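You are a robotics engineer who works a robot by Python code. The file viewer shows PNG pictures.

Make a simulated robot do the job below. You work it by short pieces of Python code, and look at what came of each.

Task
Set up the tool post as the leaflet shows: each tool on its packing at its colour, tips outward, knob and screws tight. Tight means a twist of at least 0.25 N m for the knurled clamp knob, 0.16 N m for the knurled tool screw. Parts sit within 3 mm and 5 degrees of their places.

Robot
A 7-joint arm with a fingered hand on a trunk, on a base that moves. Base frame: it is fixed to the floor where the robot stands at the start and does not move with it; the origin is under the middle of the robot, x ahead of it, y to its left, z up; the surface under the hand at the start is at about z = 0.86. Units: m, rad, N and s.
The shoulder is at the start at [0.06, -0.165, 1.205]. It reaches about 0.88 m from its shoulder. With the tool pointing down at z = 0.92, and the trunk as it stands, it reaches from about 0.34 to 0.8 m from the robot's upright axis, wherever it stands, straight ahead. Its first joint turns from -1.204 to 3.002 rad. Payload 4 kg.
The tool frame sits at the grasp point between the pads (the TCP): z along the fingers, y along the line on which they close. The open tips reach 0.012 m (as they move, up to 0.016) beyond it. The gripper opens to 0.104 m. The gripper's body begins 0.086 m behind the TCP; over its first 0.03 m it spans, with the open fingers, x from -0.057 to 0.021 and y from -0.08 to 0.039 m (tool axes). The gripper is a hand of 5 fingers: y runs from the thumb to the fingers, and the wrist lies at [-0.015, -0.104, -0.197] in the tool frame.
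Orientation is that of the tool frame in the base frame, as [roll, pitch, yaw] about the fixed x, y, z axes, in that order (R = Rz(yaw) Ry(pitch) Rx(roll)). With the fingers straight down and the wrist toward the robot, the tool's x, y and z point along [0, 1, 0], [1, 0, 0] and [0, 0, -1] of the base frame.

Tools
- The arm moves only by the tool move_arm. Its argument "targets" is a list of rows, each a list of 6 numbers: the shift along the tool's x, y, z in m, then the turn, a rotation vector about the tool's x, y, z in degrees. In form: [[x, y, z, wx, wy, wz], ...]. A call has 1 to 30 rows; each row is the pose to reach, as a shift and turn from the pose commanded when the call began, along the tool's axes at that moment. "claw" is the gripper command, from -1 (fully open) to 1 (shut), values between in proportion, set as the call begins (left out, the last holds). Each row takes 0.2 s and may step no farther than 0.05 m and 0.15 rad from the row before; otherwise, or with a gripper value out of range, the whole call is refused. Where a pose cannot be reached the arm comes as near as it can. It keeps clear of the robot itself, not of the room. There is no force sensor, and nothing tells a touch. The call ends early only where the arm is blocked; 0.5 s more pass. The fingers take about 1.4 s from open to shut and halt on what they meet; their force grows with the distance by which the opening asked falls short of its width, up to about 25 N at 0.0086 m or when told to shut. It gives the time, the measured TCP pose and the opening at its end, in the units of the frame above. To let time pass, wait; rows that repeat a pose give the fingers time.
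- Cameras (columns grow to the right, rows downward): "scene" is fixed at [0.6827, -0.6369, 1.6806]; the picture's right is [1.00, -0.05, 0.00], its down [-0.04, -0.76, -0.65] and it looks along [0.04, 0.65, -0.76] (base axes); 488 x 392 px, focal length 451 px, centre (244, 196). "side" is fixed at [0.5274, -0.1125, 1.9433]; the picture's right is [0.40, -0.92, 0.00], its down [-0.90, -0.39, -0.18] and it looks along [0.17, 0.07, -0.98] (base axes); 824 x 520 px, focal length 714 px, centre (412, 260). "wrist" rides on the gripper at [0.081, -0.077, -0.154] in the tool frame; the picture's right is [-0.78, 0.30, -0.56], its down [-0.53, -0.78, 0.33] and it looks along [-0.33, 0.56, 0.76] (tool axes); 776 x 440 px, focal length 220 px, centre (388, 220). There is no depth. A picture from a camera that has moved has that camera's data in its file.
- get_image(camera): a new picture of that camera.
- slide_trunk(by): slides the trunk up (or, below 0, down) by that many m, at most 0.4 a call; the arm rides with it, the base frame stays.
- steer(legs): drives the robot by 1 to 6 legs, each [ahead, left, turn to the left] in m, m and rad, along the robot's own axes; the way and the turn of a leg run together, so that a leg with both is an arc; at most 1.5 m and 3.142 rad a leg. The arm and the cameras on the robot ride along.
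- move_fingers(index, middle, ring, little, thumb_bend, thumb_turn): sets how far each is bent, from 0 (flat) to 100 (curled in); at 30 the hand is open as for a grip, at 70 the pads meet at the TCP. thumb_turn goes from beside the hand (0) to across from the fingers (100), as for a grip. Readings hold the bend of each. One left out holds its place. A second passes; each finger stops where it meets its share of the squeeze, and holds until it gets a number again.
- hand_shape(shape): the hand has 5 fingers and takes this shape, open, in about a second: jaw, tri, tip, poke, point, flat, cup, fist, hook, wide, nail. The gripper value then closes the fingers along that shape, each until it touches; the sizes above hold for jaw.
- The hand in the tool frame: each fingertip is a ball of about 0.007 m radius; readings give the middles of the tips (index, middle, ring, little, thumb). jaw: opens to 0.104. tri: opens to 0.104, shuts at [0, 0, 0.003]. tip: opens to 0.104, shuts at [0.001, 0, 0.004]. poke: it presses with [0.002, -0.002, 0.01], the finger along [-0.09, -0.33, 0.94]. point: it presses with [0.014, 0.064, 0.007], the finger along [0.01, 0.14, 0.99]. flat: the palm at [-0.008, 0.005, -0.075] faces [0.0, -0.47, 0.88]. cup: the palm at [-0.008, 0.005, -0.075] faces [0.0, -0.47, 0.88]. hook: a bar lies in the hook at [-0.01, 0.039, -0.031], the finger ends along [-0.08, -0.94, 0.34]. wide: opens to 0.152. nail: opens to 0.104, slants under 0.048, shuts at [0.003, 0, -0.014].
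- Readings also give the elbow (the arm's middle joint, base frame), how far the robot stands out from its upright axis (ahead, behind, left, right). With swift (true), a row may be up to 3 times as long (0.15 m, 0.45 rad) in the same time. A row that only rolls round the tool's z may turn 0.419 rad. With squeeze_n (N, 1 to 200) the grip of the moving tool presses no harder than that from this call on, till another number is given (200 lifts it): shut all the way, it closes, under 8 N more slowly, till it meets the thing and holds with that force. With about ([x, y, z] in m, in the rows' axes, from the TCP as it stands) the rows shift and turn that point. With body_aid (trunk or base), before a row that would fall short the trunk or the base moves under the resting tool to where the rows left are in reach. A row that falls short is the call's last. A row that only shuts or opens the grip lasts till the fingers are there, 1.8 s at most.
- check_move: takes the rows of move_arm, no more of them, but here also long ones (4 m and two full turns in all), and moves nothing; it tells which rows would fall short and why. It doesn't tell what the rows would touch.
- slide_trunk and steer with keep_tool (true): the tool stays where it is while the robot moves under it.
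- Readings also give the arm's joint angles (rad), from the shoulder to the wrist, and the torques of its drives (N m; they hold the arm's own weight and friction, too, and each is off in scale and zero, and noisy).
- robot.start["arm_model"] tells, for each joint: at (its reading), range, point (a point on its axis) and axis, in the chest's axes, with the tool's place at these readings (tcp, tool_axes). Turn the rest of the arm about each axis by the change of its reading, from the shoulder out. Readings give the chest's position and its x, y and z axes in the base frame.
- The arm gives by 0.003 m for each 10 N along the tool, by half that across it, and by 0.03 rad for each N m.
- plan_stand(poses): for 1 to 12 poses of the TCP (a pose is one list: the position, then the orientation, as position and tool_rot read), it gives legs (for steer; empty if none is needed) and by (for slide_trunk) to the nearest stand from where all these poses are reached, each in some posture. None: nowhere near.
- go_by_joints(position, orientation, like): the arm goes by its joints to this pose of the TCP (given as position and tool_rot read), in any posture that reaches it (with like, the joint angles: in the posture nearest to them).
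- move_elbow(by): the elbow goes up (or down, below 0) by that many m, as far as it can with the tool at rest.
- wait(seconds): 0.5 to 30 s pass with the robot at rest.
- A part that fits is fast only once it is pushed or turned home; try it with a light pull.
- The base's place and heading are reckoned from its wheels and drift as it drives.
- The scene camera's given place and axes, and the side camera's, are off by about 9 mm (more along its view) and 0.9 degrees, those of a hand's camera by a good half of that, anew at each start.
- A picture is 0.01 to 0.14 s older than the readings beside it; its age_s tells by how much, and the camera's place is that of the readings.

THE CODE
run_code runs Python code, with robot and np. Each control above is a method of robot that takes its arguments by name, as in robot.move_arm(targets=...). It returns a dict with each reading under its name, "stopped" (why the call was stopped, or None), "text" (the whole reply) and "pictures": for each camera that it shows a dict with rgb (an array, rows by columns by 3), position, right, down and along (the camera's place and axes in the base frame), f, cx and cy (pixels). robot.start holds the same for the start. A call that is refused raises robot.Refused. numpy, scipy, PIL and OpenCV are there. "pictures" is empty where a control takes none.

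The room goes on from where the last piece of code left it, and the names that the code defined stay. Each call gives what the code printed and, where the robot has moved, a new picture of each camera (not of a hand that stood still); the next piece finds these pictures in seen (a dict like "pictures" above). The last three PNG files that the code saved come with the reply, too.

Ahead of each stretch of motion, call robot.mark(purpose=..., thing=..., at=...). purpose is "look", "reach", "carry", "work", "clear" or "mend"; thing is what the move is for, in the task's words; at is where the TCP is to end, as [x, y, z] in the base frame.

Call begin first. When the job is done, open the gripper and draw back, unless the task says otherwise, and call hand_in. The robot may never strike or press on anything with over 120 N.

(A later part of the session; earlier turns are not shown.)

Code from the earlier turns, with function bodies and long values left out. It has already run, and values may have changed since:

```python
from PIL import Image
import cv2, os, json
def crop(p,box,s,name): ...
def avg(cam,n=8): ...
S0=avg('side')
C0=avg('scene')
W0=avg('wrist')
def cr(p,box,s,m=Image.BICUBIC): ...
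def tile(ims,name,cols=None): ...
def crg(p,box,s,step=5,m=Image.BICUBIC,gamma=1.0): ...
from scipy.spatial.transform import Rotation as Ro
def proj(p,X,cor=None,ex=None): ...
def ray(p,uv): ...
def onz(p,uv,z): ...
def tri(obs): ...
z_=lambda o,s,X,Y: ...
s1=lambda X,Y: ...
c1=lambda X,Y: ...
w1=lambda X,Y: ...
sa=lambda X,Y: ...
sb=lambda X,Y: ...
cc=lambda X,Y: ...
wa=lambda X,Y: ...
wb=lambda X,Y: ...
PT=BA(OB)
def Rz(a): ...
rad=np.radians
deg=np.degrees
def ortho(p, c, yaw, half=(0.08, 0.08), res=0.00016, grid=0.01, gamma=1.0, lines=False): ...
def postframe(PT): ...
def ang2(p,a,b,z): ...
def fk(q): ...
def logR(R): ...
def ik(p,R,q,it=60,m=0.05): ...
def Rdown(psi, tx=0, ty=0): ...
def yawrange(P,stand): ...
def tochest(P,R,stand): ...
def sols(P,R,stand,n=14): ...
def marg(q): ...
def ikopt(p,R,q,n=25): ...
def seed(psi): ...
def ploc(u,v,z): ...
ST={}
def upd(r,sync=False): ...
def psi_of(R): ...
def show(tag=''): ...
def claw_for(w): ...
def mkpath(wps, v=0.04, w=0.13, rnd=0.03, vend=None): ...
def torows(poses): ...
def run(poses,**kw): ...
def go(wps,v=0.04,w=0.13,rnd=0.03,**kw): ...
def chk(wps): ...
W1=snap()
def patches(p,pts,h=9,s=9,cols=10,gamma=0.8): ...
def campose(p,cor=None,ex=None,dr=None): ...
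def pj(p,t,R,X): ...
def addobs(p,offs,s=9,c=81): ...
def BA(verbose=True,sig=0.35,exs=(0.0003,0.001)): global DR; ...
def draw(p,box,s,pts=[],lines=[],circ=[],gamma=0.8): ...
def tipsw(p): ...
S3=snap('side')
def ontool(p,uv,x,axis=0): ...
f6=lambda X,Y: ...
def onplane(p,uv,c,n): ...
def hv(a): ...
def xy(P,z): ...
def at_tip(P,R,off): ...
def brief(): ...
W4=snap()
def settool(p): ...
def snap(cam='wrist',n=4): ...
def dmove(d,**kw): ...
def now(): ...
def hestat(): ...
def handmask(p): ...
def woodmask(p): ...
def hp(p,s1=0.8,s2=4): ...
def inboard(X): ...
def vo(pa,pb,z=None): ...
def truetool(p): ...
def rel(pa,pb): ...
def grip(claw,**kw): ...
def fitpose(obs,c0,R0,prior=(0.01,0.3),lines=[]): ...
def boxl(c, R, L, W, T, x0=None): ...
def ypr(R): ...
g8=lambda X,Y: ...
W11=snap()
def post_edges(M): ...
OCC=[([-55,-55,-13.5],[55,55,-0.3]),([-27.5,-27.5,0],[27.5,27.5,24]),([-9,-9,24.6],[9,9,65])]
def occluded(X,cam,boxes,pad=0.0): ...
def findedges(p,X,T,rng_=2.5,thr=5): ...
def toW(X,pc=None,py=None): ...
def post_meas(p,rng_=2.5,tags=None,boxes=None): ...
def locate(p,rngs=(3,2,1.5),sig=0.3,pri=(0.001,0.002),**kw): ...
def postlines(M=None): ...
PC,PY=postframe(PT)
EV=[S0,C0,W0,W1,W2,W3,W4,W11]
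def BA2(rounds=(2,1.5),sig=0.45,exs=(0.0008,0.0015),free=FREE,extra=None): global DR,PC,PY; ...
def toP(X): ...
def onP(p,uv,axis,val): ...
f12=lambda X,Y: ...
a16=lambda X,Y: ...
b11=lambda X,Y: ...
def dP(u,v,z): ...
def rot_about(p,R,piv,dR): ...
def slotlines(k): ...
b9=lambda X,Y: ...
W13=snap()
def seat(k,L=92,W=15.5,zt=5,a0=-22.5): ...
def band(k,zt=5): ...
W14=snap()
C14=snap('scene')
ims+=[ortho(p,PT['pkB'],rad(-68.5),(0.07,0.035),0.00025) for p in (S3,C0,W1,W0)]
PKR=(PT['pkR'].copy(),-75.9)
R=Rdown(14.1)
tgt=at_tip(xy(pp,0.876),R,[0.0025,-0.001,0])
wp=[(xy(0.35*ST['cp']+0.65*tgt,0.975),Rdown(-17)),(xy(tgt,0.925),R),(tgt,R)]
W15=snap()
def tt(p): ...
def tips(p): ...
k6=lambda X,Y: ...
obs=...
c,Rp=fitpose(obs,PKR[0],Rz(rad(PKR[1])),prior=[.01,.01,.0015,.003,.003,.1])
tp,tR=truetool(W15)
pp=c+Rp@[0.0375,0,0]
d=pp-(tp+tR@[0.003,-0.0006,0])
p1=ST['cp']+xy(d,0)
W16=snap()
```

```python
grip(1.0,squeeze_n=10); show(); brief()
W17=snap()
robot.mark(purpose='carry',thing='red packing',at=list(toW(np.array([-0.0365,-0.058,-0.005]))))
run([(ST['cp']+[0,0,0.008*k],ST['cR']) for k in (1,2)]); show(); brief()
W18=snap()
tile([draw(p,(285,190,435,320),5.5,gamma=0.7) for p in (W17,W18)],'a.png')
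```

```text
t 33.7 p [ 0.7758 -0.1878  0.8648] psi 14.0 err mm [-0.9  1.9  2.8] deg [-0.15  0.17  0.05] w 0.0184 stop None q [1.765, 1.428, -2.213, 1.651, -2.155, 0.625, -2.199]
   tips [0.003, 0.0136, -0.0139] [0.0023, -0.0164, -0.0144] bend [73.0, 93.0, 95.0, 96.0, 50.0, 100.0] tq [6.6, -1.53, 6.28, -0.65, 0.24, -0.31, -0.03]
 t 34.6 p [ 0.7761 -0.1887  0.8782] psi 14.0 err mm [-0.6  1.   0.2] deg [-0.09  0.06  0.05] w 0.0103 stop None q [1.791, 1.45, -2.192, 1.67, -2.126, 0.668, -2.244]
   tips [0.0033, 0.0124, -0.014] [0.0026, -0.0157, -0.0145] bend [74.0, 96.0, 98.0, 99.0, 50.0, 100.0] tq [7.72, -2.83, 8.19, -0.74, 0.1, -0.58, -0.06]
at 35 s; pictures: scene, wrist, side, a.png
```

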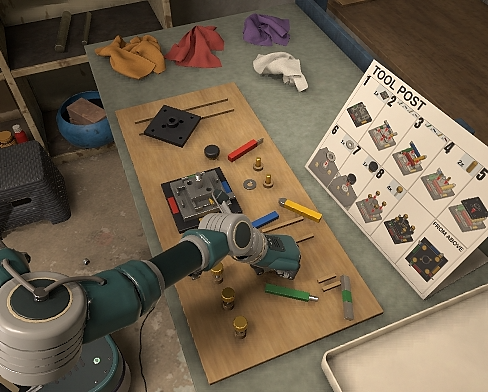

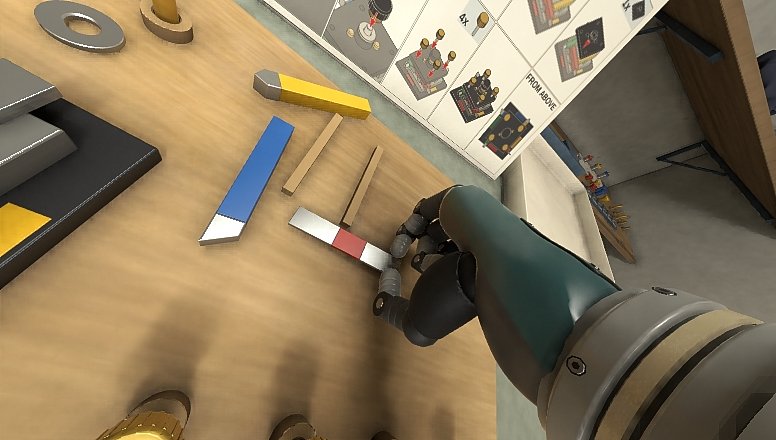

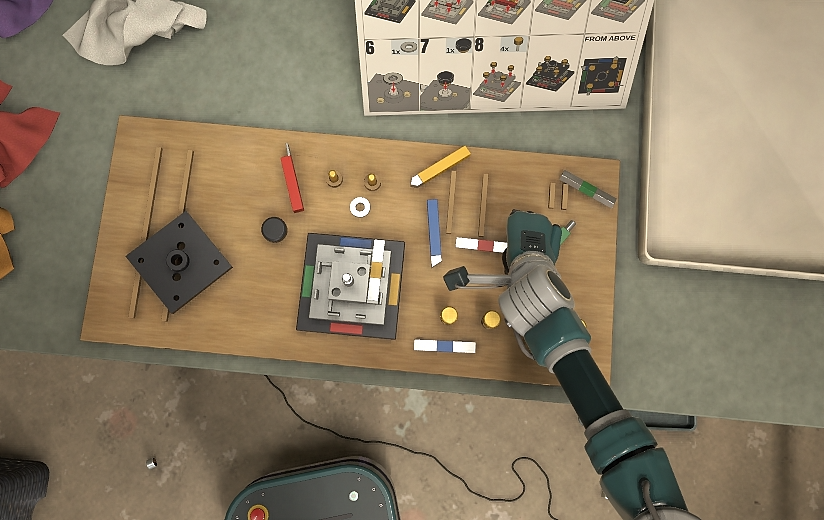

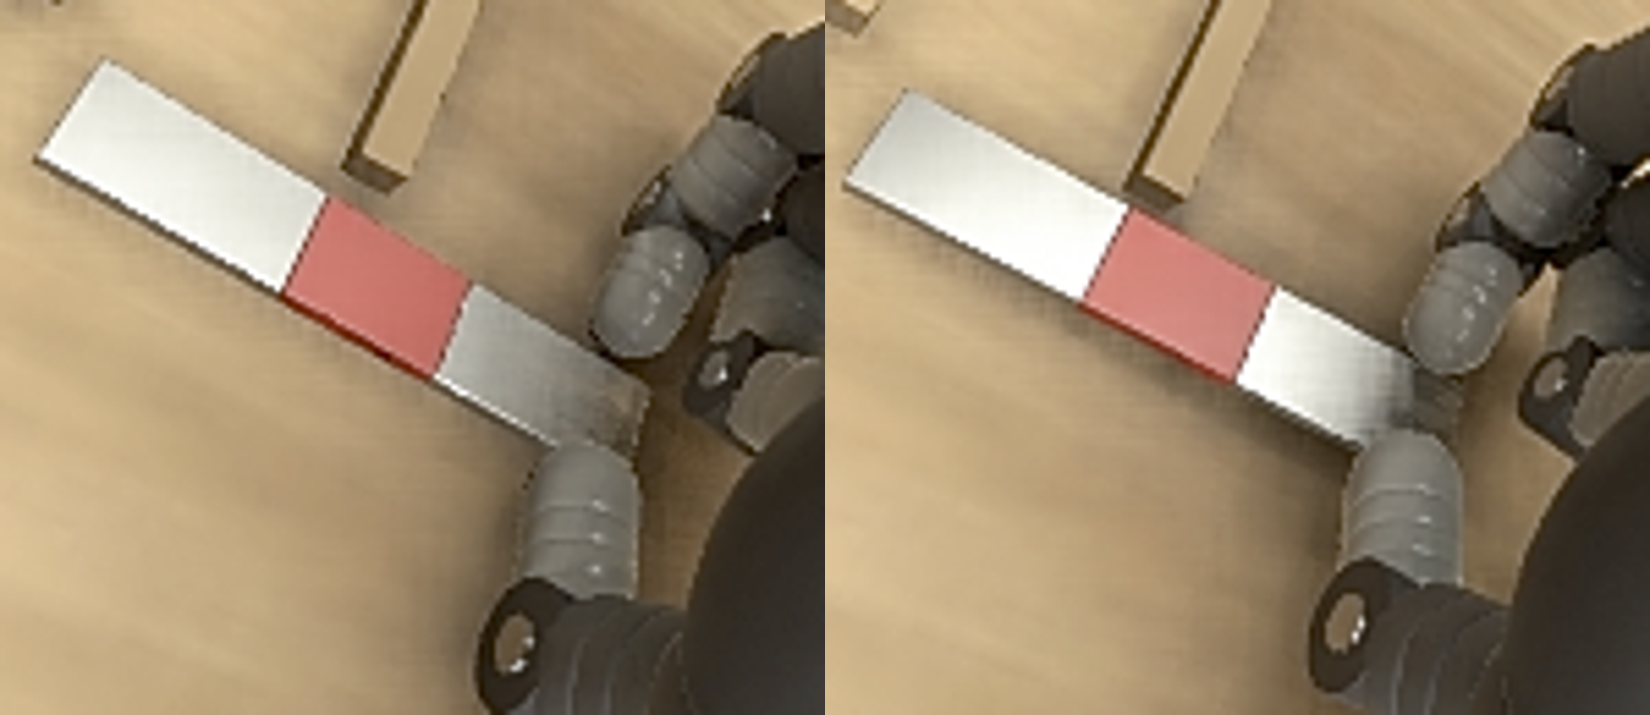

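```python
print(vo(W16,W18)); S18=snap('side')
k5=lambda X,Y:(285+(X-825)/5.5,190+Y/5.5)
obs=[(W18,[-.046,.0076,0],k5(906,88)),(W18,[-.046,-.0076,0],k5(843,180)),(W18,[.012,.0076,0],k5(1275,287)),(W18,[.012,-.0076,0],k5(1234,378)),(W18,[-.012,.0076,0],k5(1131,206)),(W18,[-.012,-.0076,0],k5(1082,300))]
c1_,R1_=fitpose(obs,c+[0,0,0.008],Rp); print(c1_,ypr(R1_),'butt',c1_+R1_@[-.046,0,0],'end',c1_+R1_@[.046,0,0]); tp,tR=tt(W18)
print('in tool',tR.T@(c1_+R1_@[.0375,0,0]-tp))
```

```text
(np.int64(27558), np.float64(0.85))
  res [-0.1 -0.1  0.2 -0.1  0.1 -0.3  0.1  0.1 -0.2  0.3 -0.1  0.1] sd mm [0.4 0.2 0.9] deg [2.6 2.  0.8]
[ 0.761  -0.151   0.8827] [-75.55  -6.71   5.12] butt [ 0.7496 -0.1068  0.8773] end [ 0.7724 -0.1953  0.8881]
true [ 0.7718 -0.1898  0.88  ] psi 13.79 true-cmd mm [-4.9 -0.1  2. ] deg [0.31 0.07 0.31]
in tool [ 0.003  -0.0008 -0.0071]
at 35 s; pictures: none, as the robot has not moved
```

```python
def PW(u,v,z): return toW(np.array([u,v,z],float)/1000)
Rs=Rdown(deg(PY))
tg=at_tip(xy(PW(-37.5,-64,0),0.936),Rs,[0.003,-0.001,0])
mid=xy(PW(-30,-120,0),0.96)
wp=[(ST['cp']+[0,0,0.03],ST['cR']),(xy(ST['cp']*0.8+0.2*mid,0.958),Rdown(15)),(mid,Rs),(xy(tg,0.953),Rs),(tg,Rs)]
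chk(wp)
run([(ST['cp'],ST['cR'])]+mkpath(wp,v=0.03,rnd=0.02),claw=1.0,squeeze_n=18); show(); brief()
W19=snap(); C19=snap('scene'); S19=snap('side')
locate(W19,rngs=(2,1.5),pri=(0.001,0.0015)); tt(W19)
draw(W19,(180,110,440,350),5,lines=postlines(),gamma=0.8).save('a.png')
```

```text
every row is in reach
fingertips at the last pose, as now bent (base frame): [[0.622, -0.052, 0.951], [0.61, -0.068, 0.989], [0.612, -0.084, 0.997], [0.614, -0.095, 1.003], [0.596, -0.06, 0.952]]
 t 37.6 p [ 0.611  -0.0585  0.9366] psi 16.5 err mm [-1.5  0.7  0.6] deg [-0.15  0.23  0.31] w 0.0 stop None q [1.796, 1.389, -2.079, 2.295, -2.396, 1.162, -1.712]
   tips [0.0036, 0.0048, -0.0144] [0.0017, -0.0071, -0.0151] bend [76.0, 93.0, 95.0, 96.0, 51.0, 100.0] tq [6.76, -1.37, 7.75, 1.32, -0.36, -0.17, 0.1]
  locate n 259 med 0.14 ex [ 0.2  0.6 -0.9  0.4 -0.3 -0.2]
true [ 0.6091 -0.0583  0.9365] psi 16.58 true-cmd mm [-3.4  1.   0.5] deg [-0.16  0.21  0.18]
at 38 s; pictures: scene, wrist, side, a.png
```

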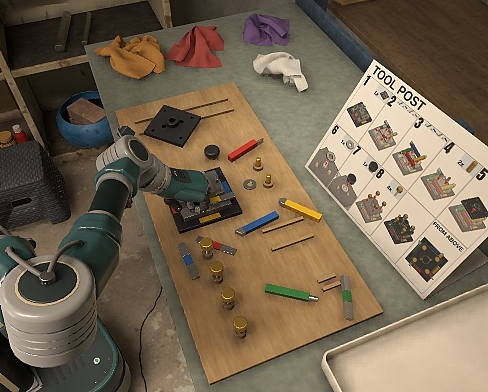

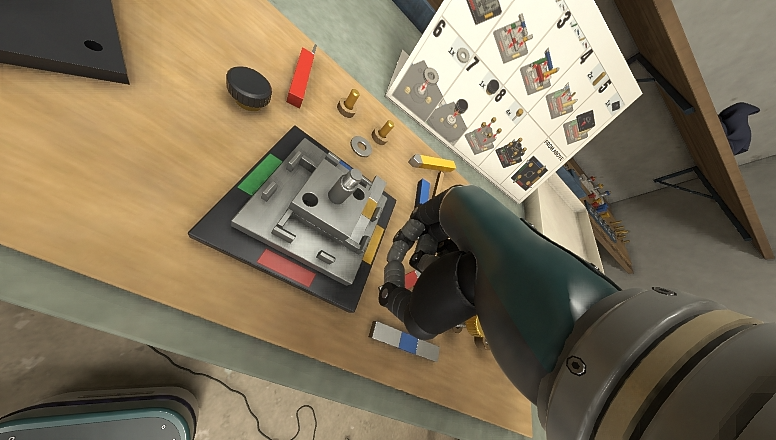

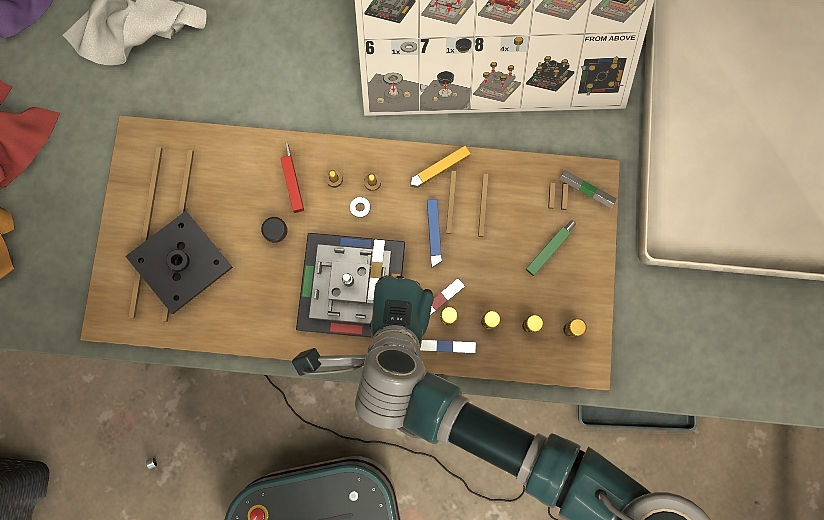

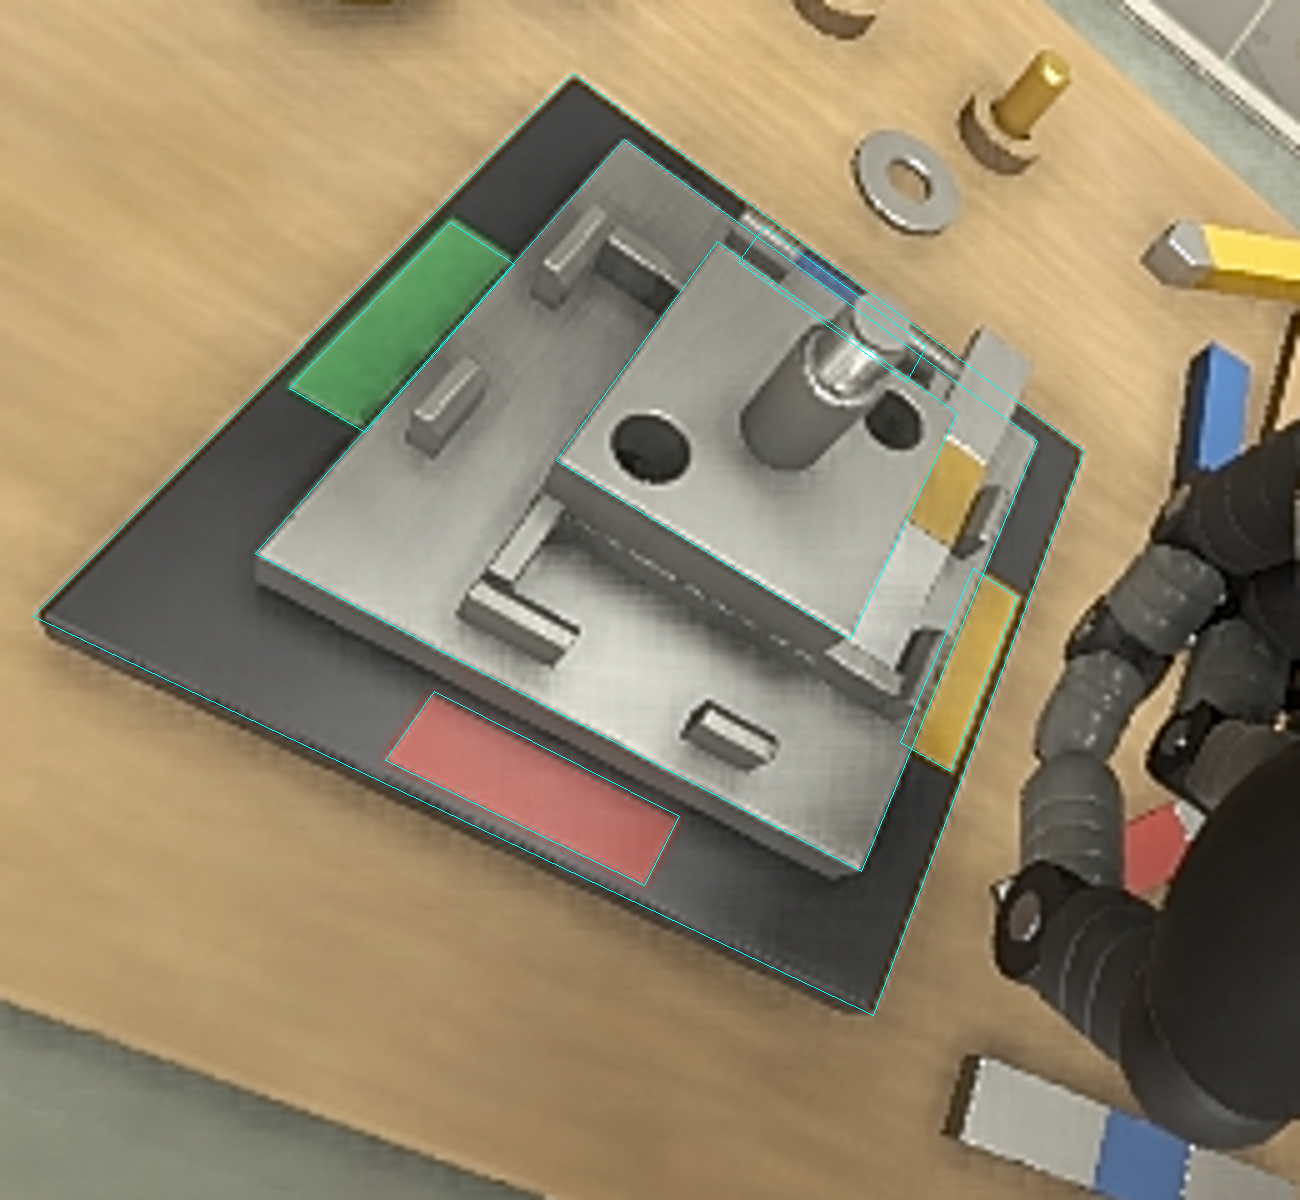

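```python
tile([crg(S19,(400,255,510,365),7),crg(C19,(170,215,260,305),8.5)],'a.png')
d=np.abs(S19['rgb'].astype(int)-S18['rgb']).max(2); d2=np.abs(C19['rgb'].astype(int)-C0['rgb']).max(2)
tile([Image.fromarray(np.clip(d*4,0,255).astype(np.uint8)[120:400,100:640]).resize((1080,560)).convert('RGB'),Image.fromarray(np.clip(d2*4,0,255).astype(np.uint8)[90:370,130:400]).resize((540,560)).convert('RGB')],'b.png')
```

```text
at 38 s; pictures: a.png
```

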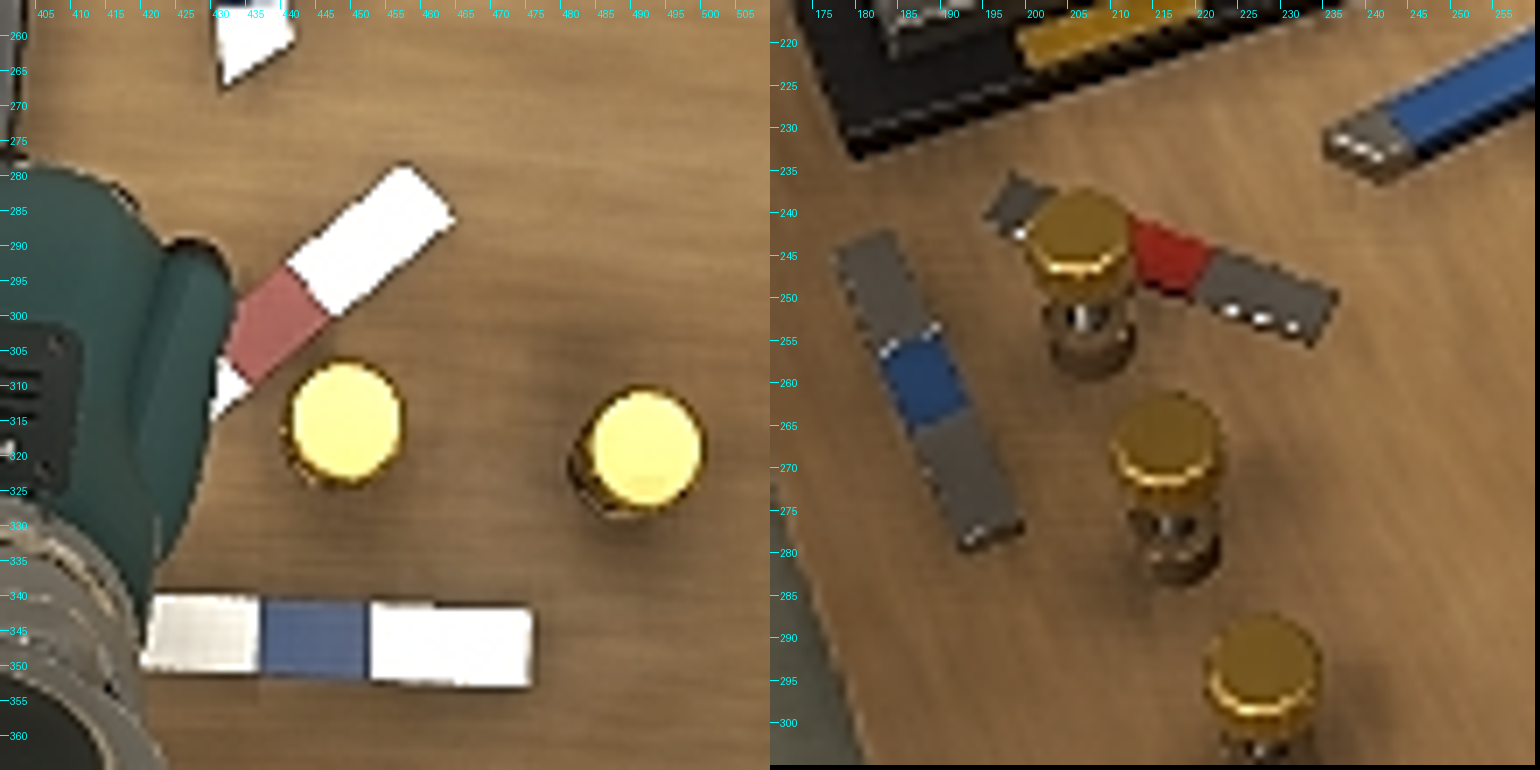

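```python
q7=lambda X,Y:(400+X/7,255+Y/7); q8=lambda X,Y:(170+(X-770)/8.5,215+Y/8.5)
obs=[(S19,[.046,.0078,0],q7(404,160)),(S19,[.046,-.0078,0],q7(458,221)),(S19,[.012,.0078,0],q7(284,263)),(S19,[.012,-.0078,0],q7(335,318)),(S19,[-.012,-.0078,0],q7(252,386)),
(C19,[-.046,.0078,0],q8(1013,173)),(C19,[-.046,-.0078,0],q8(983,217)),(C19,[.046,.0078,0],q8(1340,294)),(C19,[.046,-.0078,0],q8(1313,343))]
c,Rp=fitpose(obs,np.array([0.655,-0.116,0.875]),Rz(rad(-27)),prior=[.02,.02,.003,.02,.02,.2]); print(c,ypr(Rp)); PKR=(c,ypr(Rp)[0])
pp=c+0.038*hv(PKR[1])
for psi in (44,48,52):
    R=Rdown(psi); o=at_tip(xy(pp,0.866),R,[0.0025,-0.001,0]); print(psi,[np.round(R.T@(PT[k]-o)*1000) for k in ('sc1','sc2')])
for uv in [(369,318),(375,329),(400,337),(415,344),(428,346),(440,339),(470,320)]:
    print(uv,[np.round(ontool(W15,uv,z,2)*1000) for z in (-0.02,-0.04,-0.055,-0.07)])
R=Rdown(47); tgt=at_tip(xy(pp,0.875),R,[0.0025,-0.001,0])
chk([(ST['cp']+[0,0,0.01],ST['cR']),(xy(tgt,0.945),R),(tgt,R),(xy(tgt,0.862),R)])
print(os.listdir('.'))
```

```text
res [ 0.7  0.4 -0.5 -0.4  0.5 -0.3 -0.2 -0.2 -0.6  0.1 -0.4 -0.  -0.2  0.3  0.   0.   0.2 -0. ] sd mm [0.3 0.3 0.8] deg [1.1 0.8 0.5]
[ 0.656  -0.1146  0.8764] [-28.78   0.44  -0.13]
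44 [array([ 35., -41., -57.]), array([-19., -69., -58.])]
48 [array([ 38., -39., -57.]), array([-15., -71., -58.])]
52 [array([ 40., -36., -57.]), array([-10., -72., -58.])]
(369, 318) [array([ 12., -50., -20.]), array([ 23., -53., -40.]), array([ 30., -56., -55.]), array([ 38., -59., -70.])]
(375, 329) [array([  5., -54., -20.]), array([ 17., -57., -40.]), array([ 25., -60., -55.]), array([ 34., -62., -70.])]
(400, 337) [array([-16., -52., -20.]), array([ -1., -56., -40.]), array([ 10., -58., -55.]), array([ 21., -61., -70.])]
(415, 344) [array([-30., -52., -20.]), array([-13., -56., -40.]), array([ -1., -58., -55.]), array([ 12., -61., -70.])]
(428, 346) [array([-42., -50., -20.]), array([-24., -53., -40.]), array([-10., -56., -55.]), array([  4., -59., -70.])]
(440, 339) [array([-53., -41., -20.]), array([-33., -46., -40.]), array([-18., -50., -55.]), array([ -3., -54., -70.])]
(470, 320) [array([-85., -15., -20.]), array([-61., -24., -40.]), array([-42., -30., -55.]), array([-24., -37., -70.])]
every row is in reach
fingertips at the last pose, as now bent (base frame): [[0.691, -0.127, 0.877], [0.694, -0.142, 0.911], [0.704, -0.155, 0.919], [0.711, -0.163, 0.925], [0.684, -0.137, 0.878]]
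['now.json', '.link', '.new', 'a.png', '.mark', 'c.png', '.shown', 'printed.txt', 'pics', 'b.png']
at 38 s; pictures: scene, wrist, side
```

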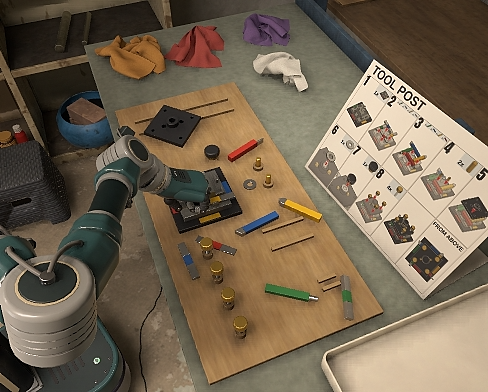

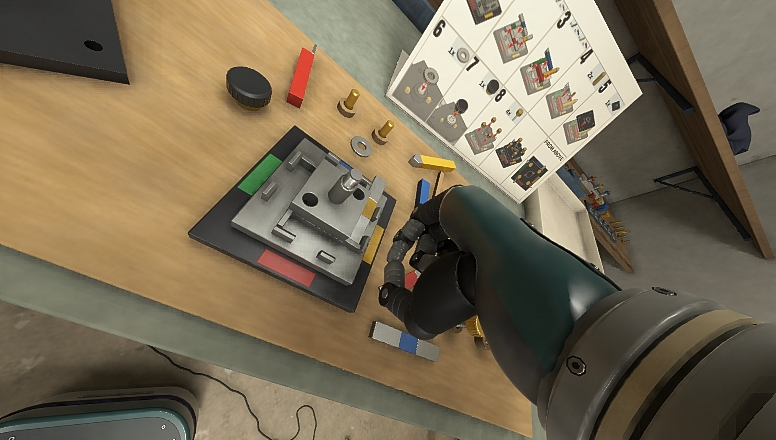

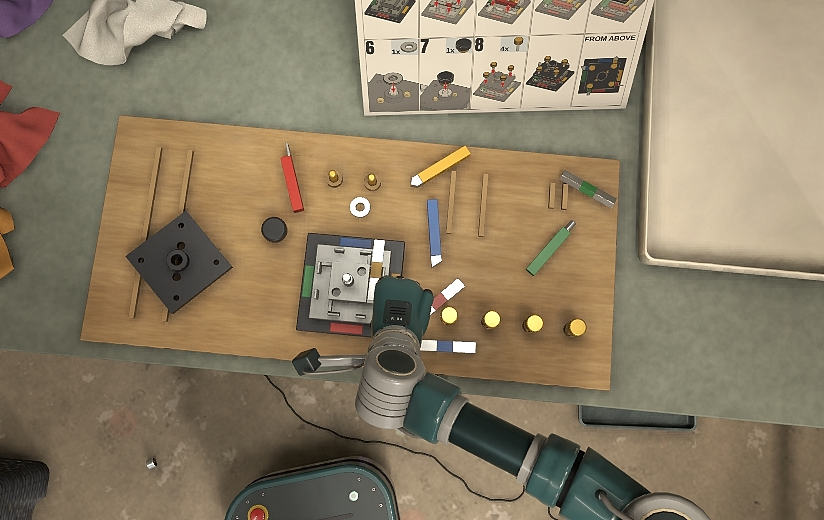

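```python
OCC2=OCC+[([-23,-45,0],[71,-28,6])]
for v in (W14,W19): v['occ']=OCC2
EV+= [W14,W19]
c_old=toP(PKR[0]); BA2(); PKR=(PW(*c_old),PKR[1])
OCC=OCC2
ST['cp']=ST['cp']+[-0.00115,0.0009,0.0003]
tt(W19)
pp=PKR[0]+0.038*hv(PKR[1])
R=Rdown(47); tgt=at_tip(xy(pp,0.880),R,[0.0025,-0.002,0])-(truetool(W19)[0]-ST['cp'])*[1,1,0]
robot.mark(purpose='mend',thing='red packing',at=list(xy(tgt,0.864)))
go([(xy(0.6*ST['cp']+0.4*tgt,0.945),Rdown(30)),(xy(tgt+0.006*hv(30),0.935),R),(xy(tgt+0.005*hv(30),0.895),R),(tgt,R)],v=0.025,rnd=0.012,claw=claw_for(0.026)); show(); brief()
W20=snap(); locate(W20,rngs=(2,1.5),pri=(0.001,0.0015)); tt(W20)
draw(W20,(250,170,520,440),4,circ=[(X,0.007) for X in tips(W20)[[0,4]]],gamma=0.7,lines=boxl(PKR[0],Rz(rad(PKR[1])),.092,.0155,.002)[:1]).save('a.png')
```

```text
wrist [-0.7328 -4.6531 -0.1374  1.5555  2.3081 -6.0523] +- [2.1103 1.472  2.7982 1.794  1.5739 2.538 ]
PC [0.6285 0.0154 0.8981] 16.87162061520203 +- [0.6459 0.5869 3.7158 3.1307]
{'hb': 74.44, 'zb': -14.15, 'hs': 55.48, 'hc': 27.83, 'zc': 23.93, 'p0': 57.97, 'p1': 71.25, 'pl': 23.61, 'ho': 17.01, 'hr': 6.26, 'tb': 10.0, 'zs': 64.5, 'rs': 6.0} [0.19 0.13 0.14 0.13 0.15 0.16 0.21 0.08 0.07 0.05]
 ex [ 0.3 -0.3 -1.1 -0.8 -0.3 -0.6]
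 ex [-0.7  0.1  0.3  0.4 -0.6 -0.8]
 ex [-0.4 -0.4  0.2 -0.1  0.1  1.2]
 ex [ 0.6 -0.4  0.4  0.6  0.9  0.5]
 ex [ 0.2  0.1 -0.1 -0.2 -0.9 -0.7]
 ex [-1.1  0.3  0.   0.2  1.9 -0.3]
 ex [ 0.3  0.2  0.1 -0.3  0.6  0.9]
 ex [ 0.3  0.1 -0.2  0.3 -0.8 -0.5]
true [ 0.6098 -0.0581  0.9361] psi 16.60 true-cmd mm [-1.6  0.3 -0.2] deg [-0.13  0.23  0.16]
 t 40.3 p [ 0.6938 -0.1333  0.8808] psi 46.8 err mm [-0.9  0.1  0.8] deg [0.09 0.06 0.18] w 0.0248 stop None q [1.698, 1.527, -2.096, 1.843, -1.801, 0.548, -2.958]
   tips [0.0026, 0.019, -0.0131] [0.0023, -0.0212, -0.0152] bend [71.0, 93.0, 95.0, 96.0, 50.0, 100.0] tq [6.38, -0.46, 8.45, 0.25, 0.31, -0.89, 0.03]
  locate n 278 med 0.17 ex [-0.5  0.1  0.4  3.1 -0.   1. ]
true [ 0.6933 -0.1328  0.8805] psi 46.85 true-cmd mm [-1.4  0.6  0.5] deg [-0.11  0.01  0.15]
at 40 s; pictures: scene, wrist, side, a.png
```

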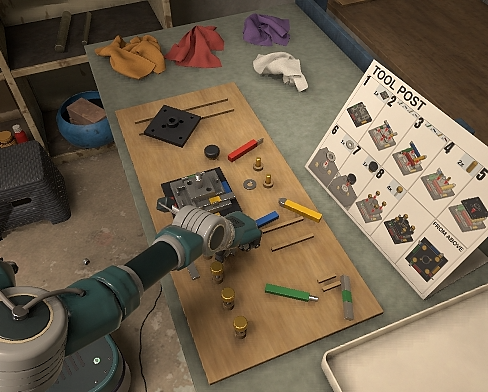

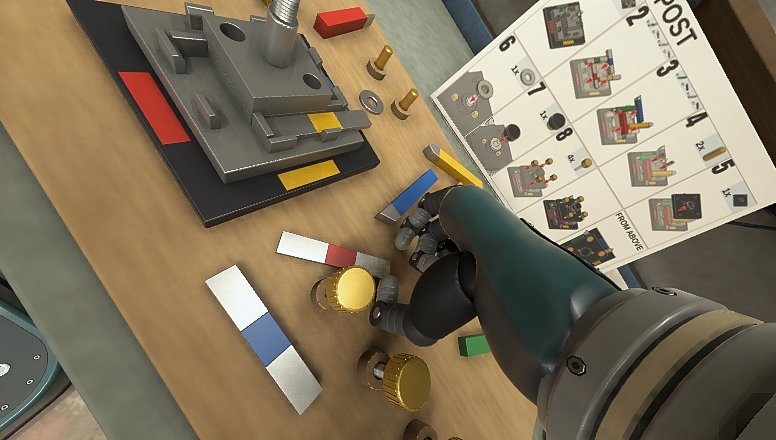

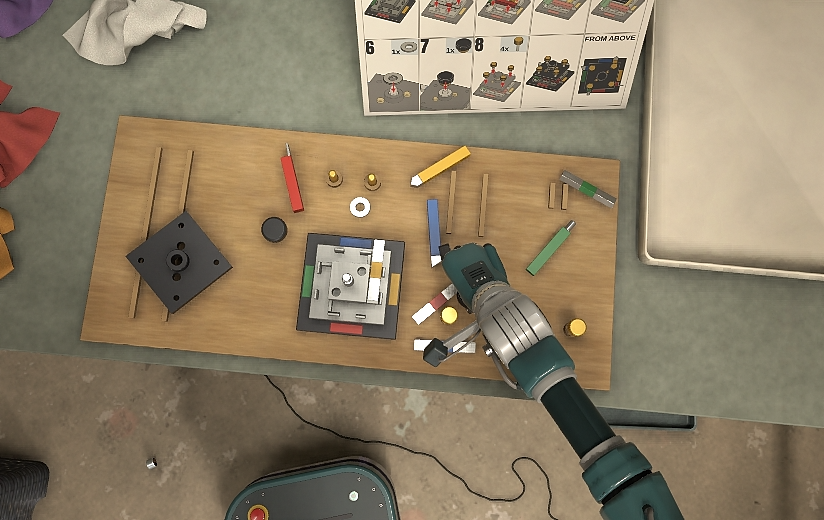

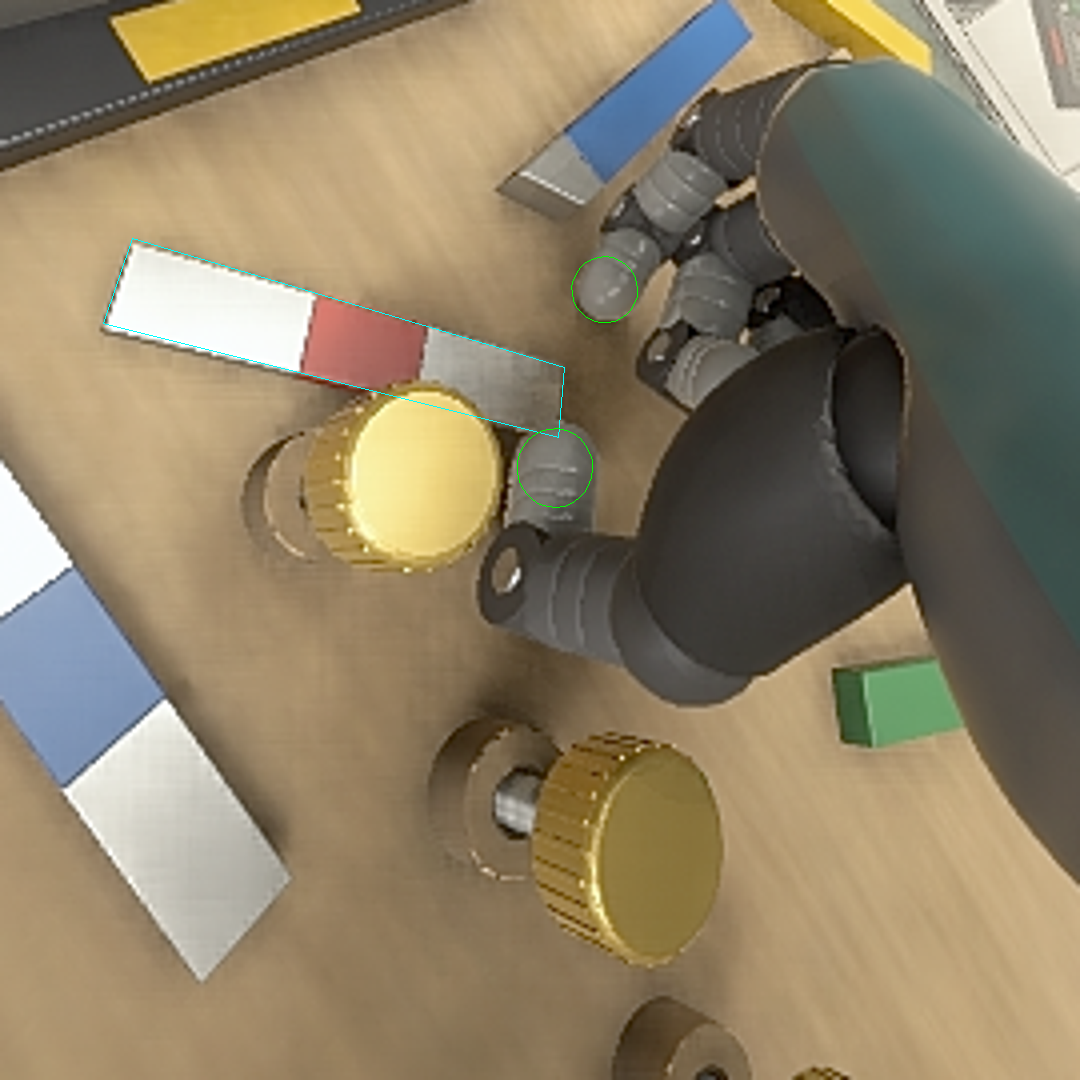

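```python
p1=ST['cp'].copy(); R1=ST['cR'].copy()
run([(xy(p1,0.871),R1),(xy(p1,0.865),R1),(xy(p1,0.8625),R1)]); brief()
run([(ST['cp'],R1)]*3,claw=1.0,squeeze_n=8); show(); brief()
W21=snap()
print(ST['r']['width'])
if ST['r']['width']>0.006:
    go([(xy(p1,0.867),R1),(np.array([0.728,-0.152,0.867]),Rdown(42)),(np.array([0.753,-0.186,0.867]),Rdown(12))],v=0.016,w=0.1,rnd=0.008); show(); brief()
W22=snap(); print(vo(W16,W22)); tt(W22)
tile([draw(p,(270,190,435,320),5,gamma=0.7) for p in (W21,W22)],'a.png')
```

```text
tips [0.0015, 0.0201, -0.0146] [0.0015, -0.0199, -0.0151] bend [71.0, 93.0, 95.0, 96.0, 50.0, 100.0] tq [5.23, -0.31, 6.67, 0.37, 0.39, -0.36, -0.09]
 t 42.5 p [ 0.6954 -0.1323  0.8647] psi 46.8 err mm [0.7 1.1 2.2] deg [-0.09 -0.06  0.18] w 0.0144 stop None q [1.662, 1.504, -2.112, 1.819, -1.824, 0.492, -2.937]
   tips [0.0021, 0.013, -0.0144] [0.0028, -0.015, -0.0157] bend [74.0, 94.0, 97.0, 98.0, 50.0, 100.0] tq [5.28, 0.41, 7.03, 0.83, 0.32, -0.33, -0.02]
0.0144
 t 45.8 p [ 0.752  -0.186   0.8685] psi 11.9 err mm [-1.   0.   1.5] deg [-0.03 -0.    0.07] w 0.011 stop None q [1.604, 1.482, -2.035, 1.752, -2.265, 0.705, -2.094]
   tips [0.0033, 0.0116, -0.0144] [0.0024, -0.0151, -0.0142] bend [74.0, 100.0, 100.0, 100.0, 50.0, 100.0] tq [7.44, 1.18, 8.27, 0.33, -0.15, -0.37, 0.04]
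(np.int64(24555), np.float64(0.78))
true [ 0.7489 -0.1867  0.87  ] psi 11.77 true-cmd mm [-4.1 -0.7  3. ] deg [ 0.31 -0.02  0.23]
at 46 s; pictures: scene, wrist, side, a.png
```

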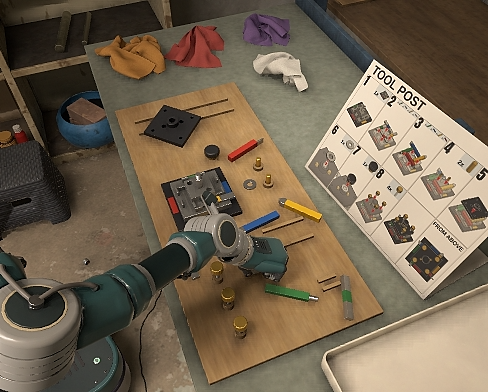

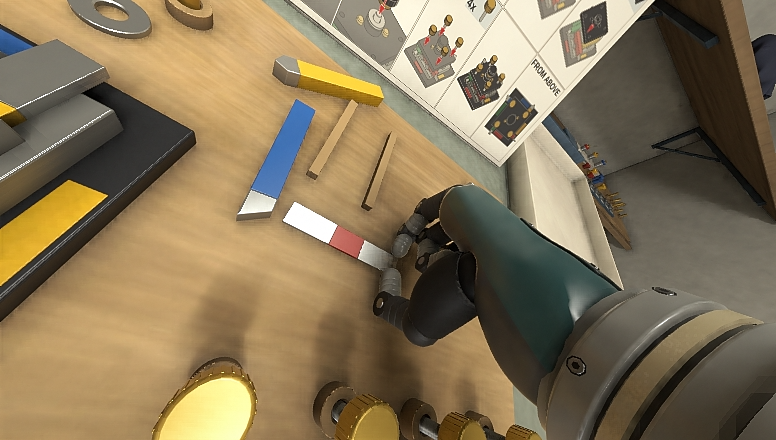

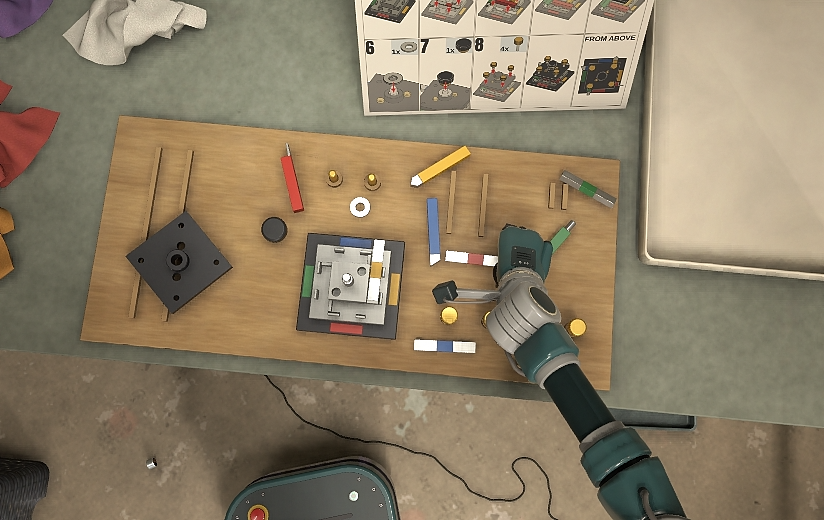

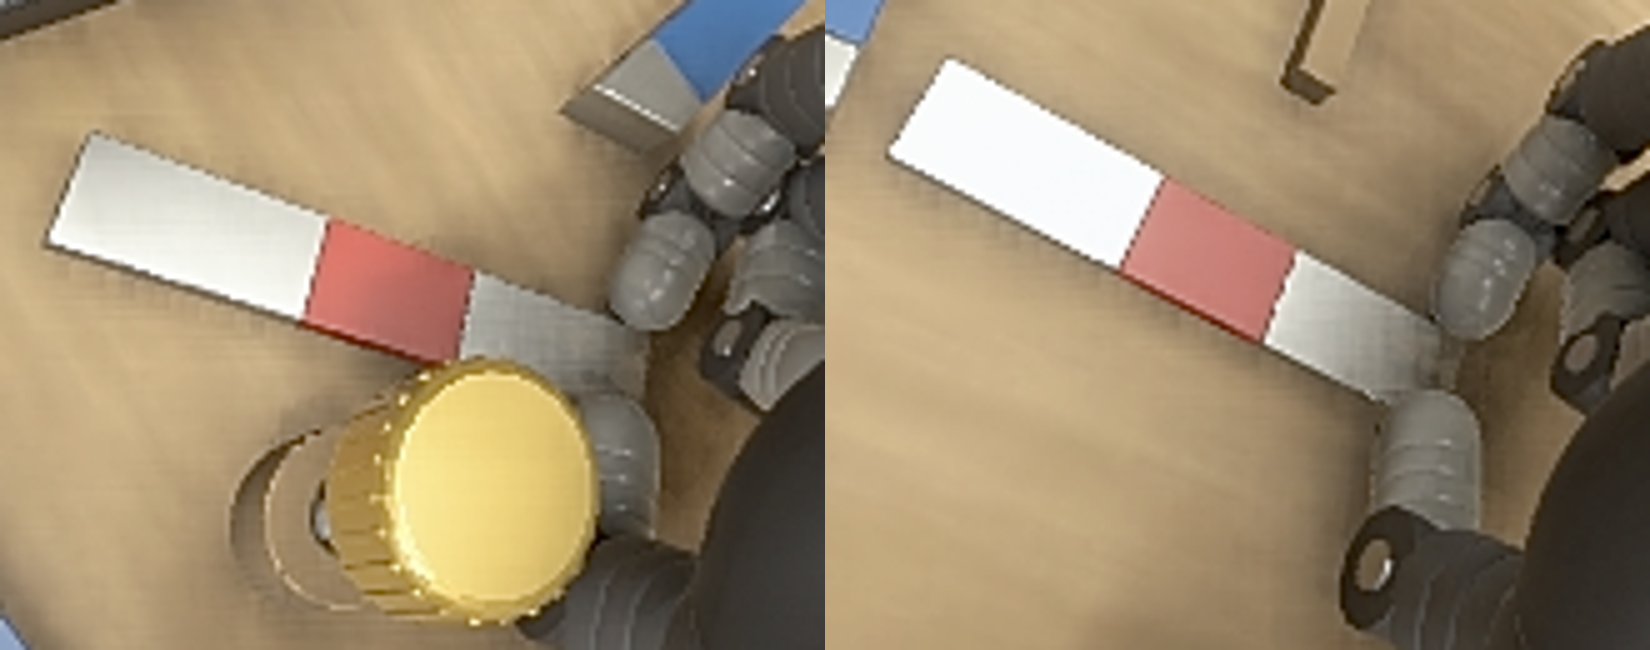

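```python
k5=lambda X,Y:(270+(X-825)/5,190+Y/5)
obs=[(W22,[-.046,.0076,0],k5(949,57)),(W22,[-.046,-.0076,0],k5(888,150)),(W22,[.012,.0076,0],k5(1298,252)),(W22,[.012,-.0076,0],k5(1263,340)),(W22,[-.012,.0076,0],k5(1166,177)),(W22,[-.012,-.0076,0],k5(1120,267))]
tp,tR=truetool(W22)
c,Rp=fitpose(obs,tp+tR@[0.04,0,-0.007],Rz(rad(-78)),prior=[.01,.01,.0015,.02,.03,.1]); print(c,ypr(Rp))
PKR=(c,ypr(Rp)[0]); R=Rdown(PKR[1]+90+0.2)
tg=at_tip(c+0.011*hv(PKR[1]),R,[0.0028,-0.001,0])-(tp-ST['cp'])*[1,1,0]
p1=ST['cp'].copy()
run([(p1-[0,0,0.001],ST['cR'])]*2,claw=claw_for(0.026))
run([(xy((p1+tg)/2,0.868),R),(xy(tg,0.867),R),(xy(tg,0.8625),R)]); show(); brief()
run([(ST['cp'],R)]*5,claw=1.0,squeeze_n=10); show(); brief()
robot.mark(purpose='carry',thing='red packing',at=list(PW(-36.4,-35,5)))
run([(ST['cp']+[0,0,0.008*k],R) for k in (1,2,3)]); show(); brief()
W23=snap(); print(vo(W22,W23)); tt(W23)
crg(W23,(300,200,440,320),8,gamma=0.7).save('a.png')
```

```text
res [-0.3  0.3  0.4 -0.4 -0.1  0.1  0.2 -0.  -0.5  0.2  0.3 -0.1] sd mm [0.3 0.1 0.6] deg [1.  1.2 0.5]
[ 0.7359 -0.1447  0.8787] [-75.08  -0.34   1.37]
 t 47.7 p [ 0.7434 -0.1569  0.8653] psi 14.8 err mm [-1.2  0.2  2.8] deg [-0.09  0.11  0.33] w 0.0267 stop None q [1.581, 1.438, -2.023, 1.78, -2.299, 0.712, -2.058]
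   tips [0.0016, 0.0208, -0.0144] [0.0019, -0.0208, -0.0156] bend [71.0, 93.0, 95.0, 96.0, 50.0, 100.0] tq [6.24, -0.1, 7.08, 0.38, 0.36, -0.39, -0.17]
 t 49.3 p [ 0.7432 -0.1563  0.8655] psi 14.9 err mm [-1.4  0.8  3. ] deg [-0.09  0.11  0.21] w 0.0107 stop None q [1.581, 1.438, -2.023, 1.78, -2.297, 0.71, -2.061]
   tips [0.0036, 0.0119, -0.0139] [0.0026, -0.0153, -0.0142] bend [74.0, 96.0, 98.0, 99.0, 50.0, 100.0] tq [6.54, 1.21, 6.78, 0.38, 0.27, -0.11, -0.07]
 t 51.1 p [ 0.7456 -0.1581  0.8874] psi 14.8 err mm [ 1.  -1.   0.9] deg [0.02 0.06 0.33] w 0.0085 stop None q [1.616, 1.461, -1.99, 1.803, -2.238, 0.764, -2.128]
   tips [0.0035, 0.0109, -0.0123] [0.0035, -0.0138, -0.0147] bend [74.0, 100.0, 100.0, 100.0, 50.0, 100.0] tq [8.51, 0.2, 8.81, 0.26, 0.03, -0.54, 0.05]
(np.int64(20782), np.float64(0.74))
true [ 0.7413 -0.1572  0.8893] psi 14.69 true-cmd mm [-3.2 -0.2  2.8] deg [ 0.64 -0.02  0.43]
at 51 s; pictures: scene, wrist, side, a.png
```

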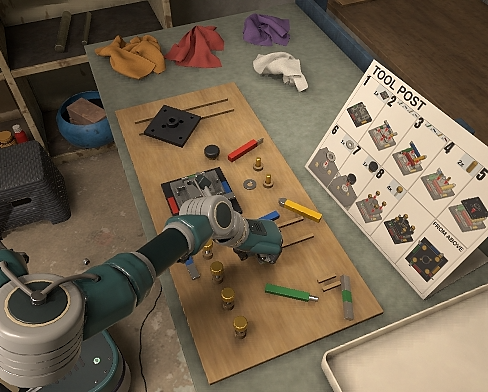

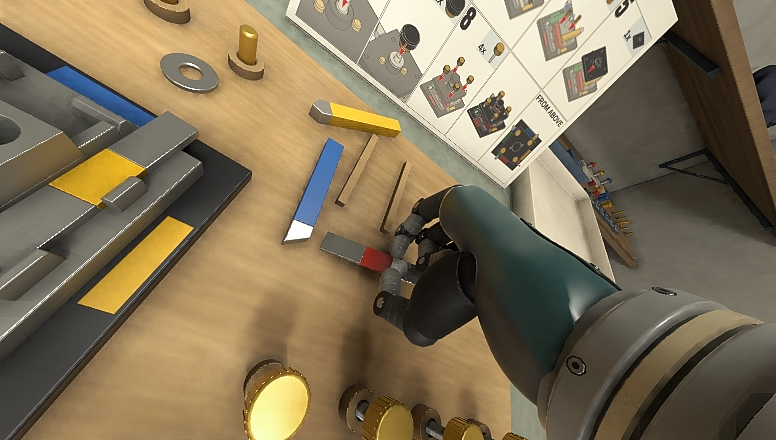

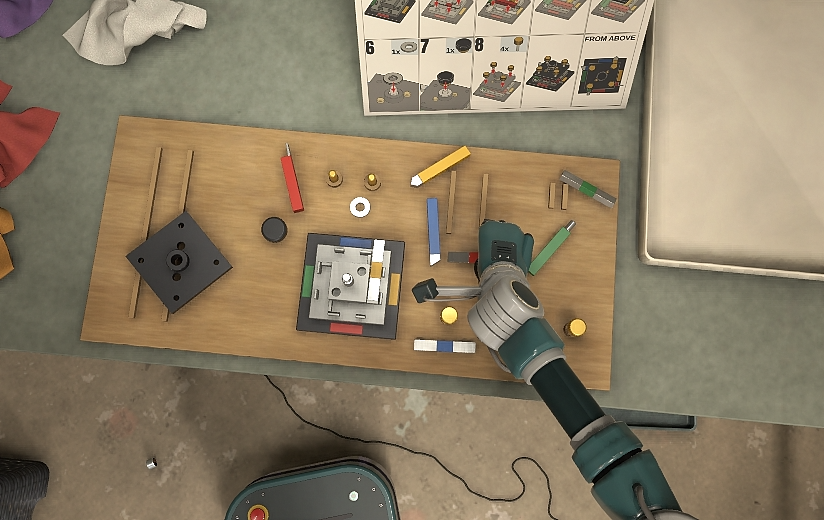

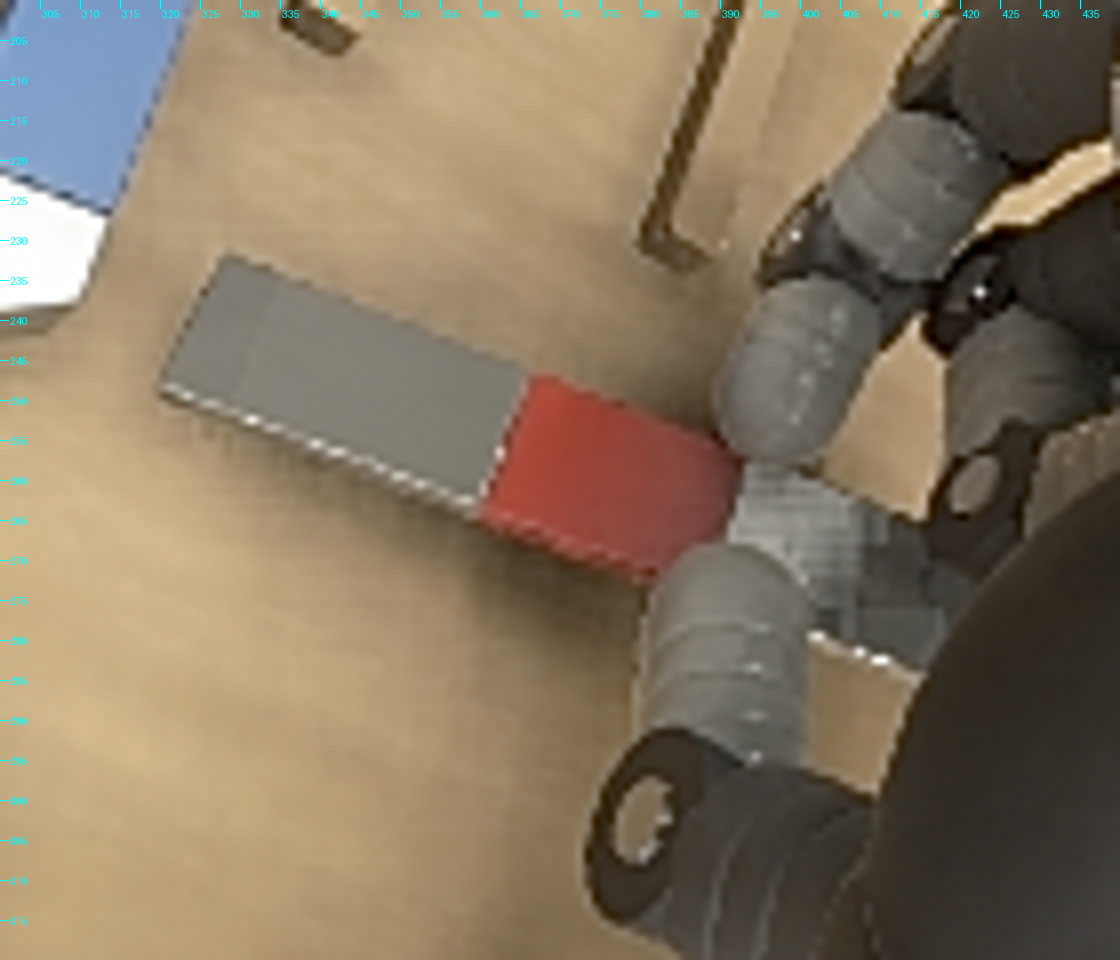

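```python
S23=snap('side')
k8=lambda X,Y:(300+X/8,200+Y/8)
obs=[(W23,[-.046,.0076,0],k8(226,251)),(W23,[-.046,-.0076,0],k8(159,384)),(W23,[-.012,.0076,0],k8(532,370)),(W23,[-.012,-.0076,0],k8(482,505))]
lines=[(W23,[.012,.0076,0],[.012,-.0076,0],k8(744,465)),(W23,[.012,.0076,0],[.012,-.0076,0],k8(724,538)),(W23,[0,.0076,0],[.04,.0076,0],k8(920,518)),(W23,[0,-.0076,0],[.04,-.0076,0],k8(880,657))]
tp,tR=truetool(W23)
c2,R2=fitpose(obs,tp+tR@[0.014,0,-0.004],Rz(rad(-75))@Ro.from_rotvec([0,-0.3,0]).as_matrix(),prior=[.01,.01,.01,.3,.3,.1],lines=lines); print(c2,ypr(R2),'butt',c2+R2@[-.046,0,0])
print('in tool: centre',tR.T@(c2-tp),'butt',tR.T@(c2+R2@[-.046,0,0]-tp),'tail',tR.T@(c2+R2@[.046,0,0]-tp), ST['r']['fingertips'])
tile([draw(S23,(435,235,495,280),12,lines=boxl(c2,R2,.092,.0155,.002)[:1]),draw(W23,(300,200,440,320),6,lines=boxl(c2,R2,.092,.0155,.002)[:1],circ=[(X,0.007) for X in tips(W23)[[0,1,4]]])],'a.png')
```

```text
res [-0.1  0.1  0.  -0.1  0.3  0.  -0.1  0.1  0.1 -0.2 -0.   0.1] sd mm [0.6 0.4 1.1] deg [3.2 2.2 0.8]
[ 0.7364 -0.1447  0.8927] [-73.59 -21.25   4.52] butt [ 0.7243 -0.1036  0.8761]
in tool: centre [ 0.0134 -0.0017 -0.0034] butt [ 0.0562 -0.0028  0.0133] tail [-0.0295 -0.0006 -0.0201] [[0.0035, 0.0109, -0.0123], [-0.0082, -0.0025, -0.0585], [-0.0249, -0.0045, -0.0647], [-0.0363, -0.0062, -0.0698], [0.0035, -0.0138, -0.0147]]
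at 51 s; pictures: a.png
```

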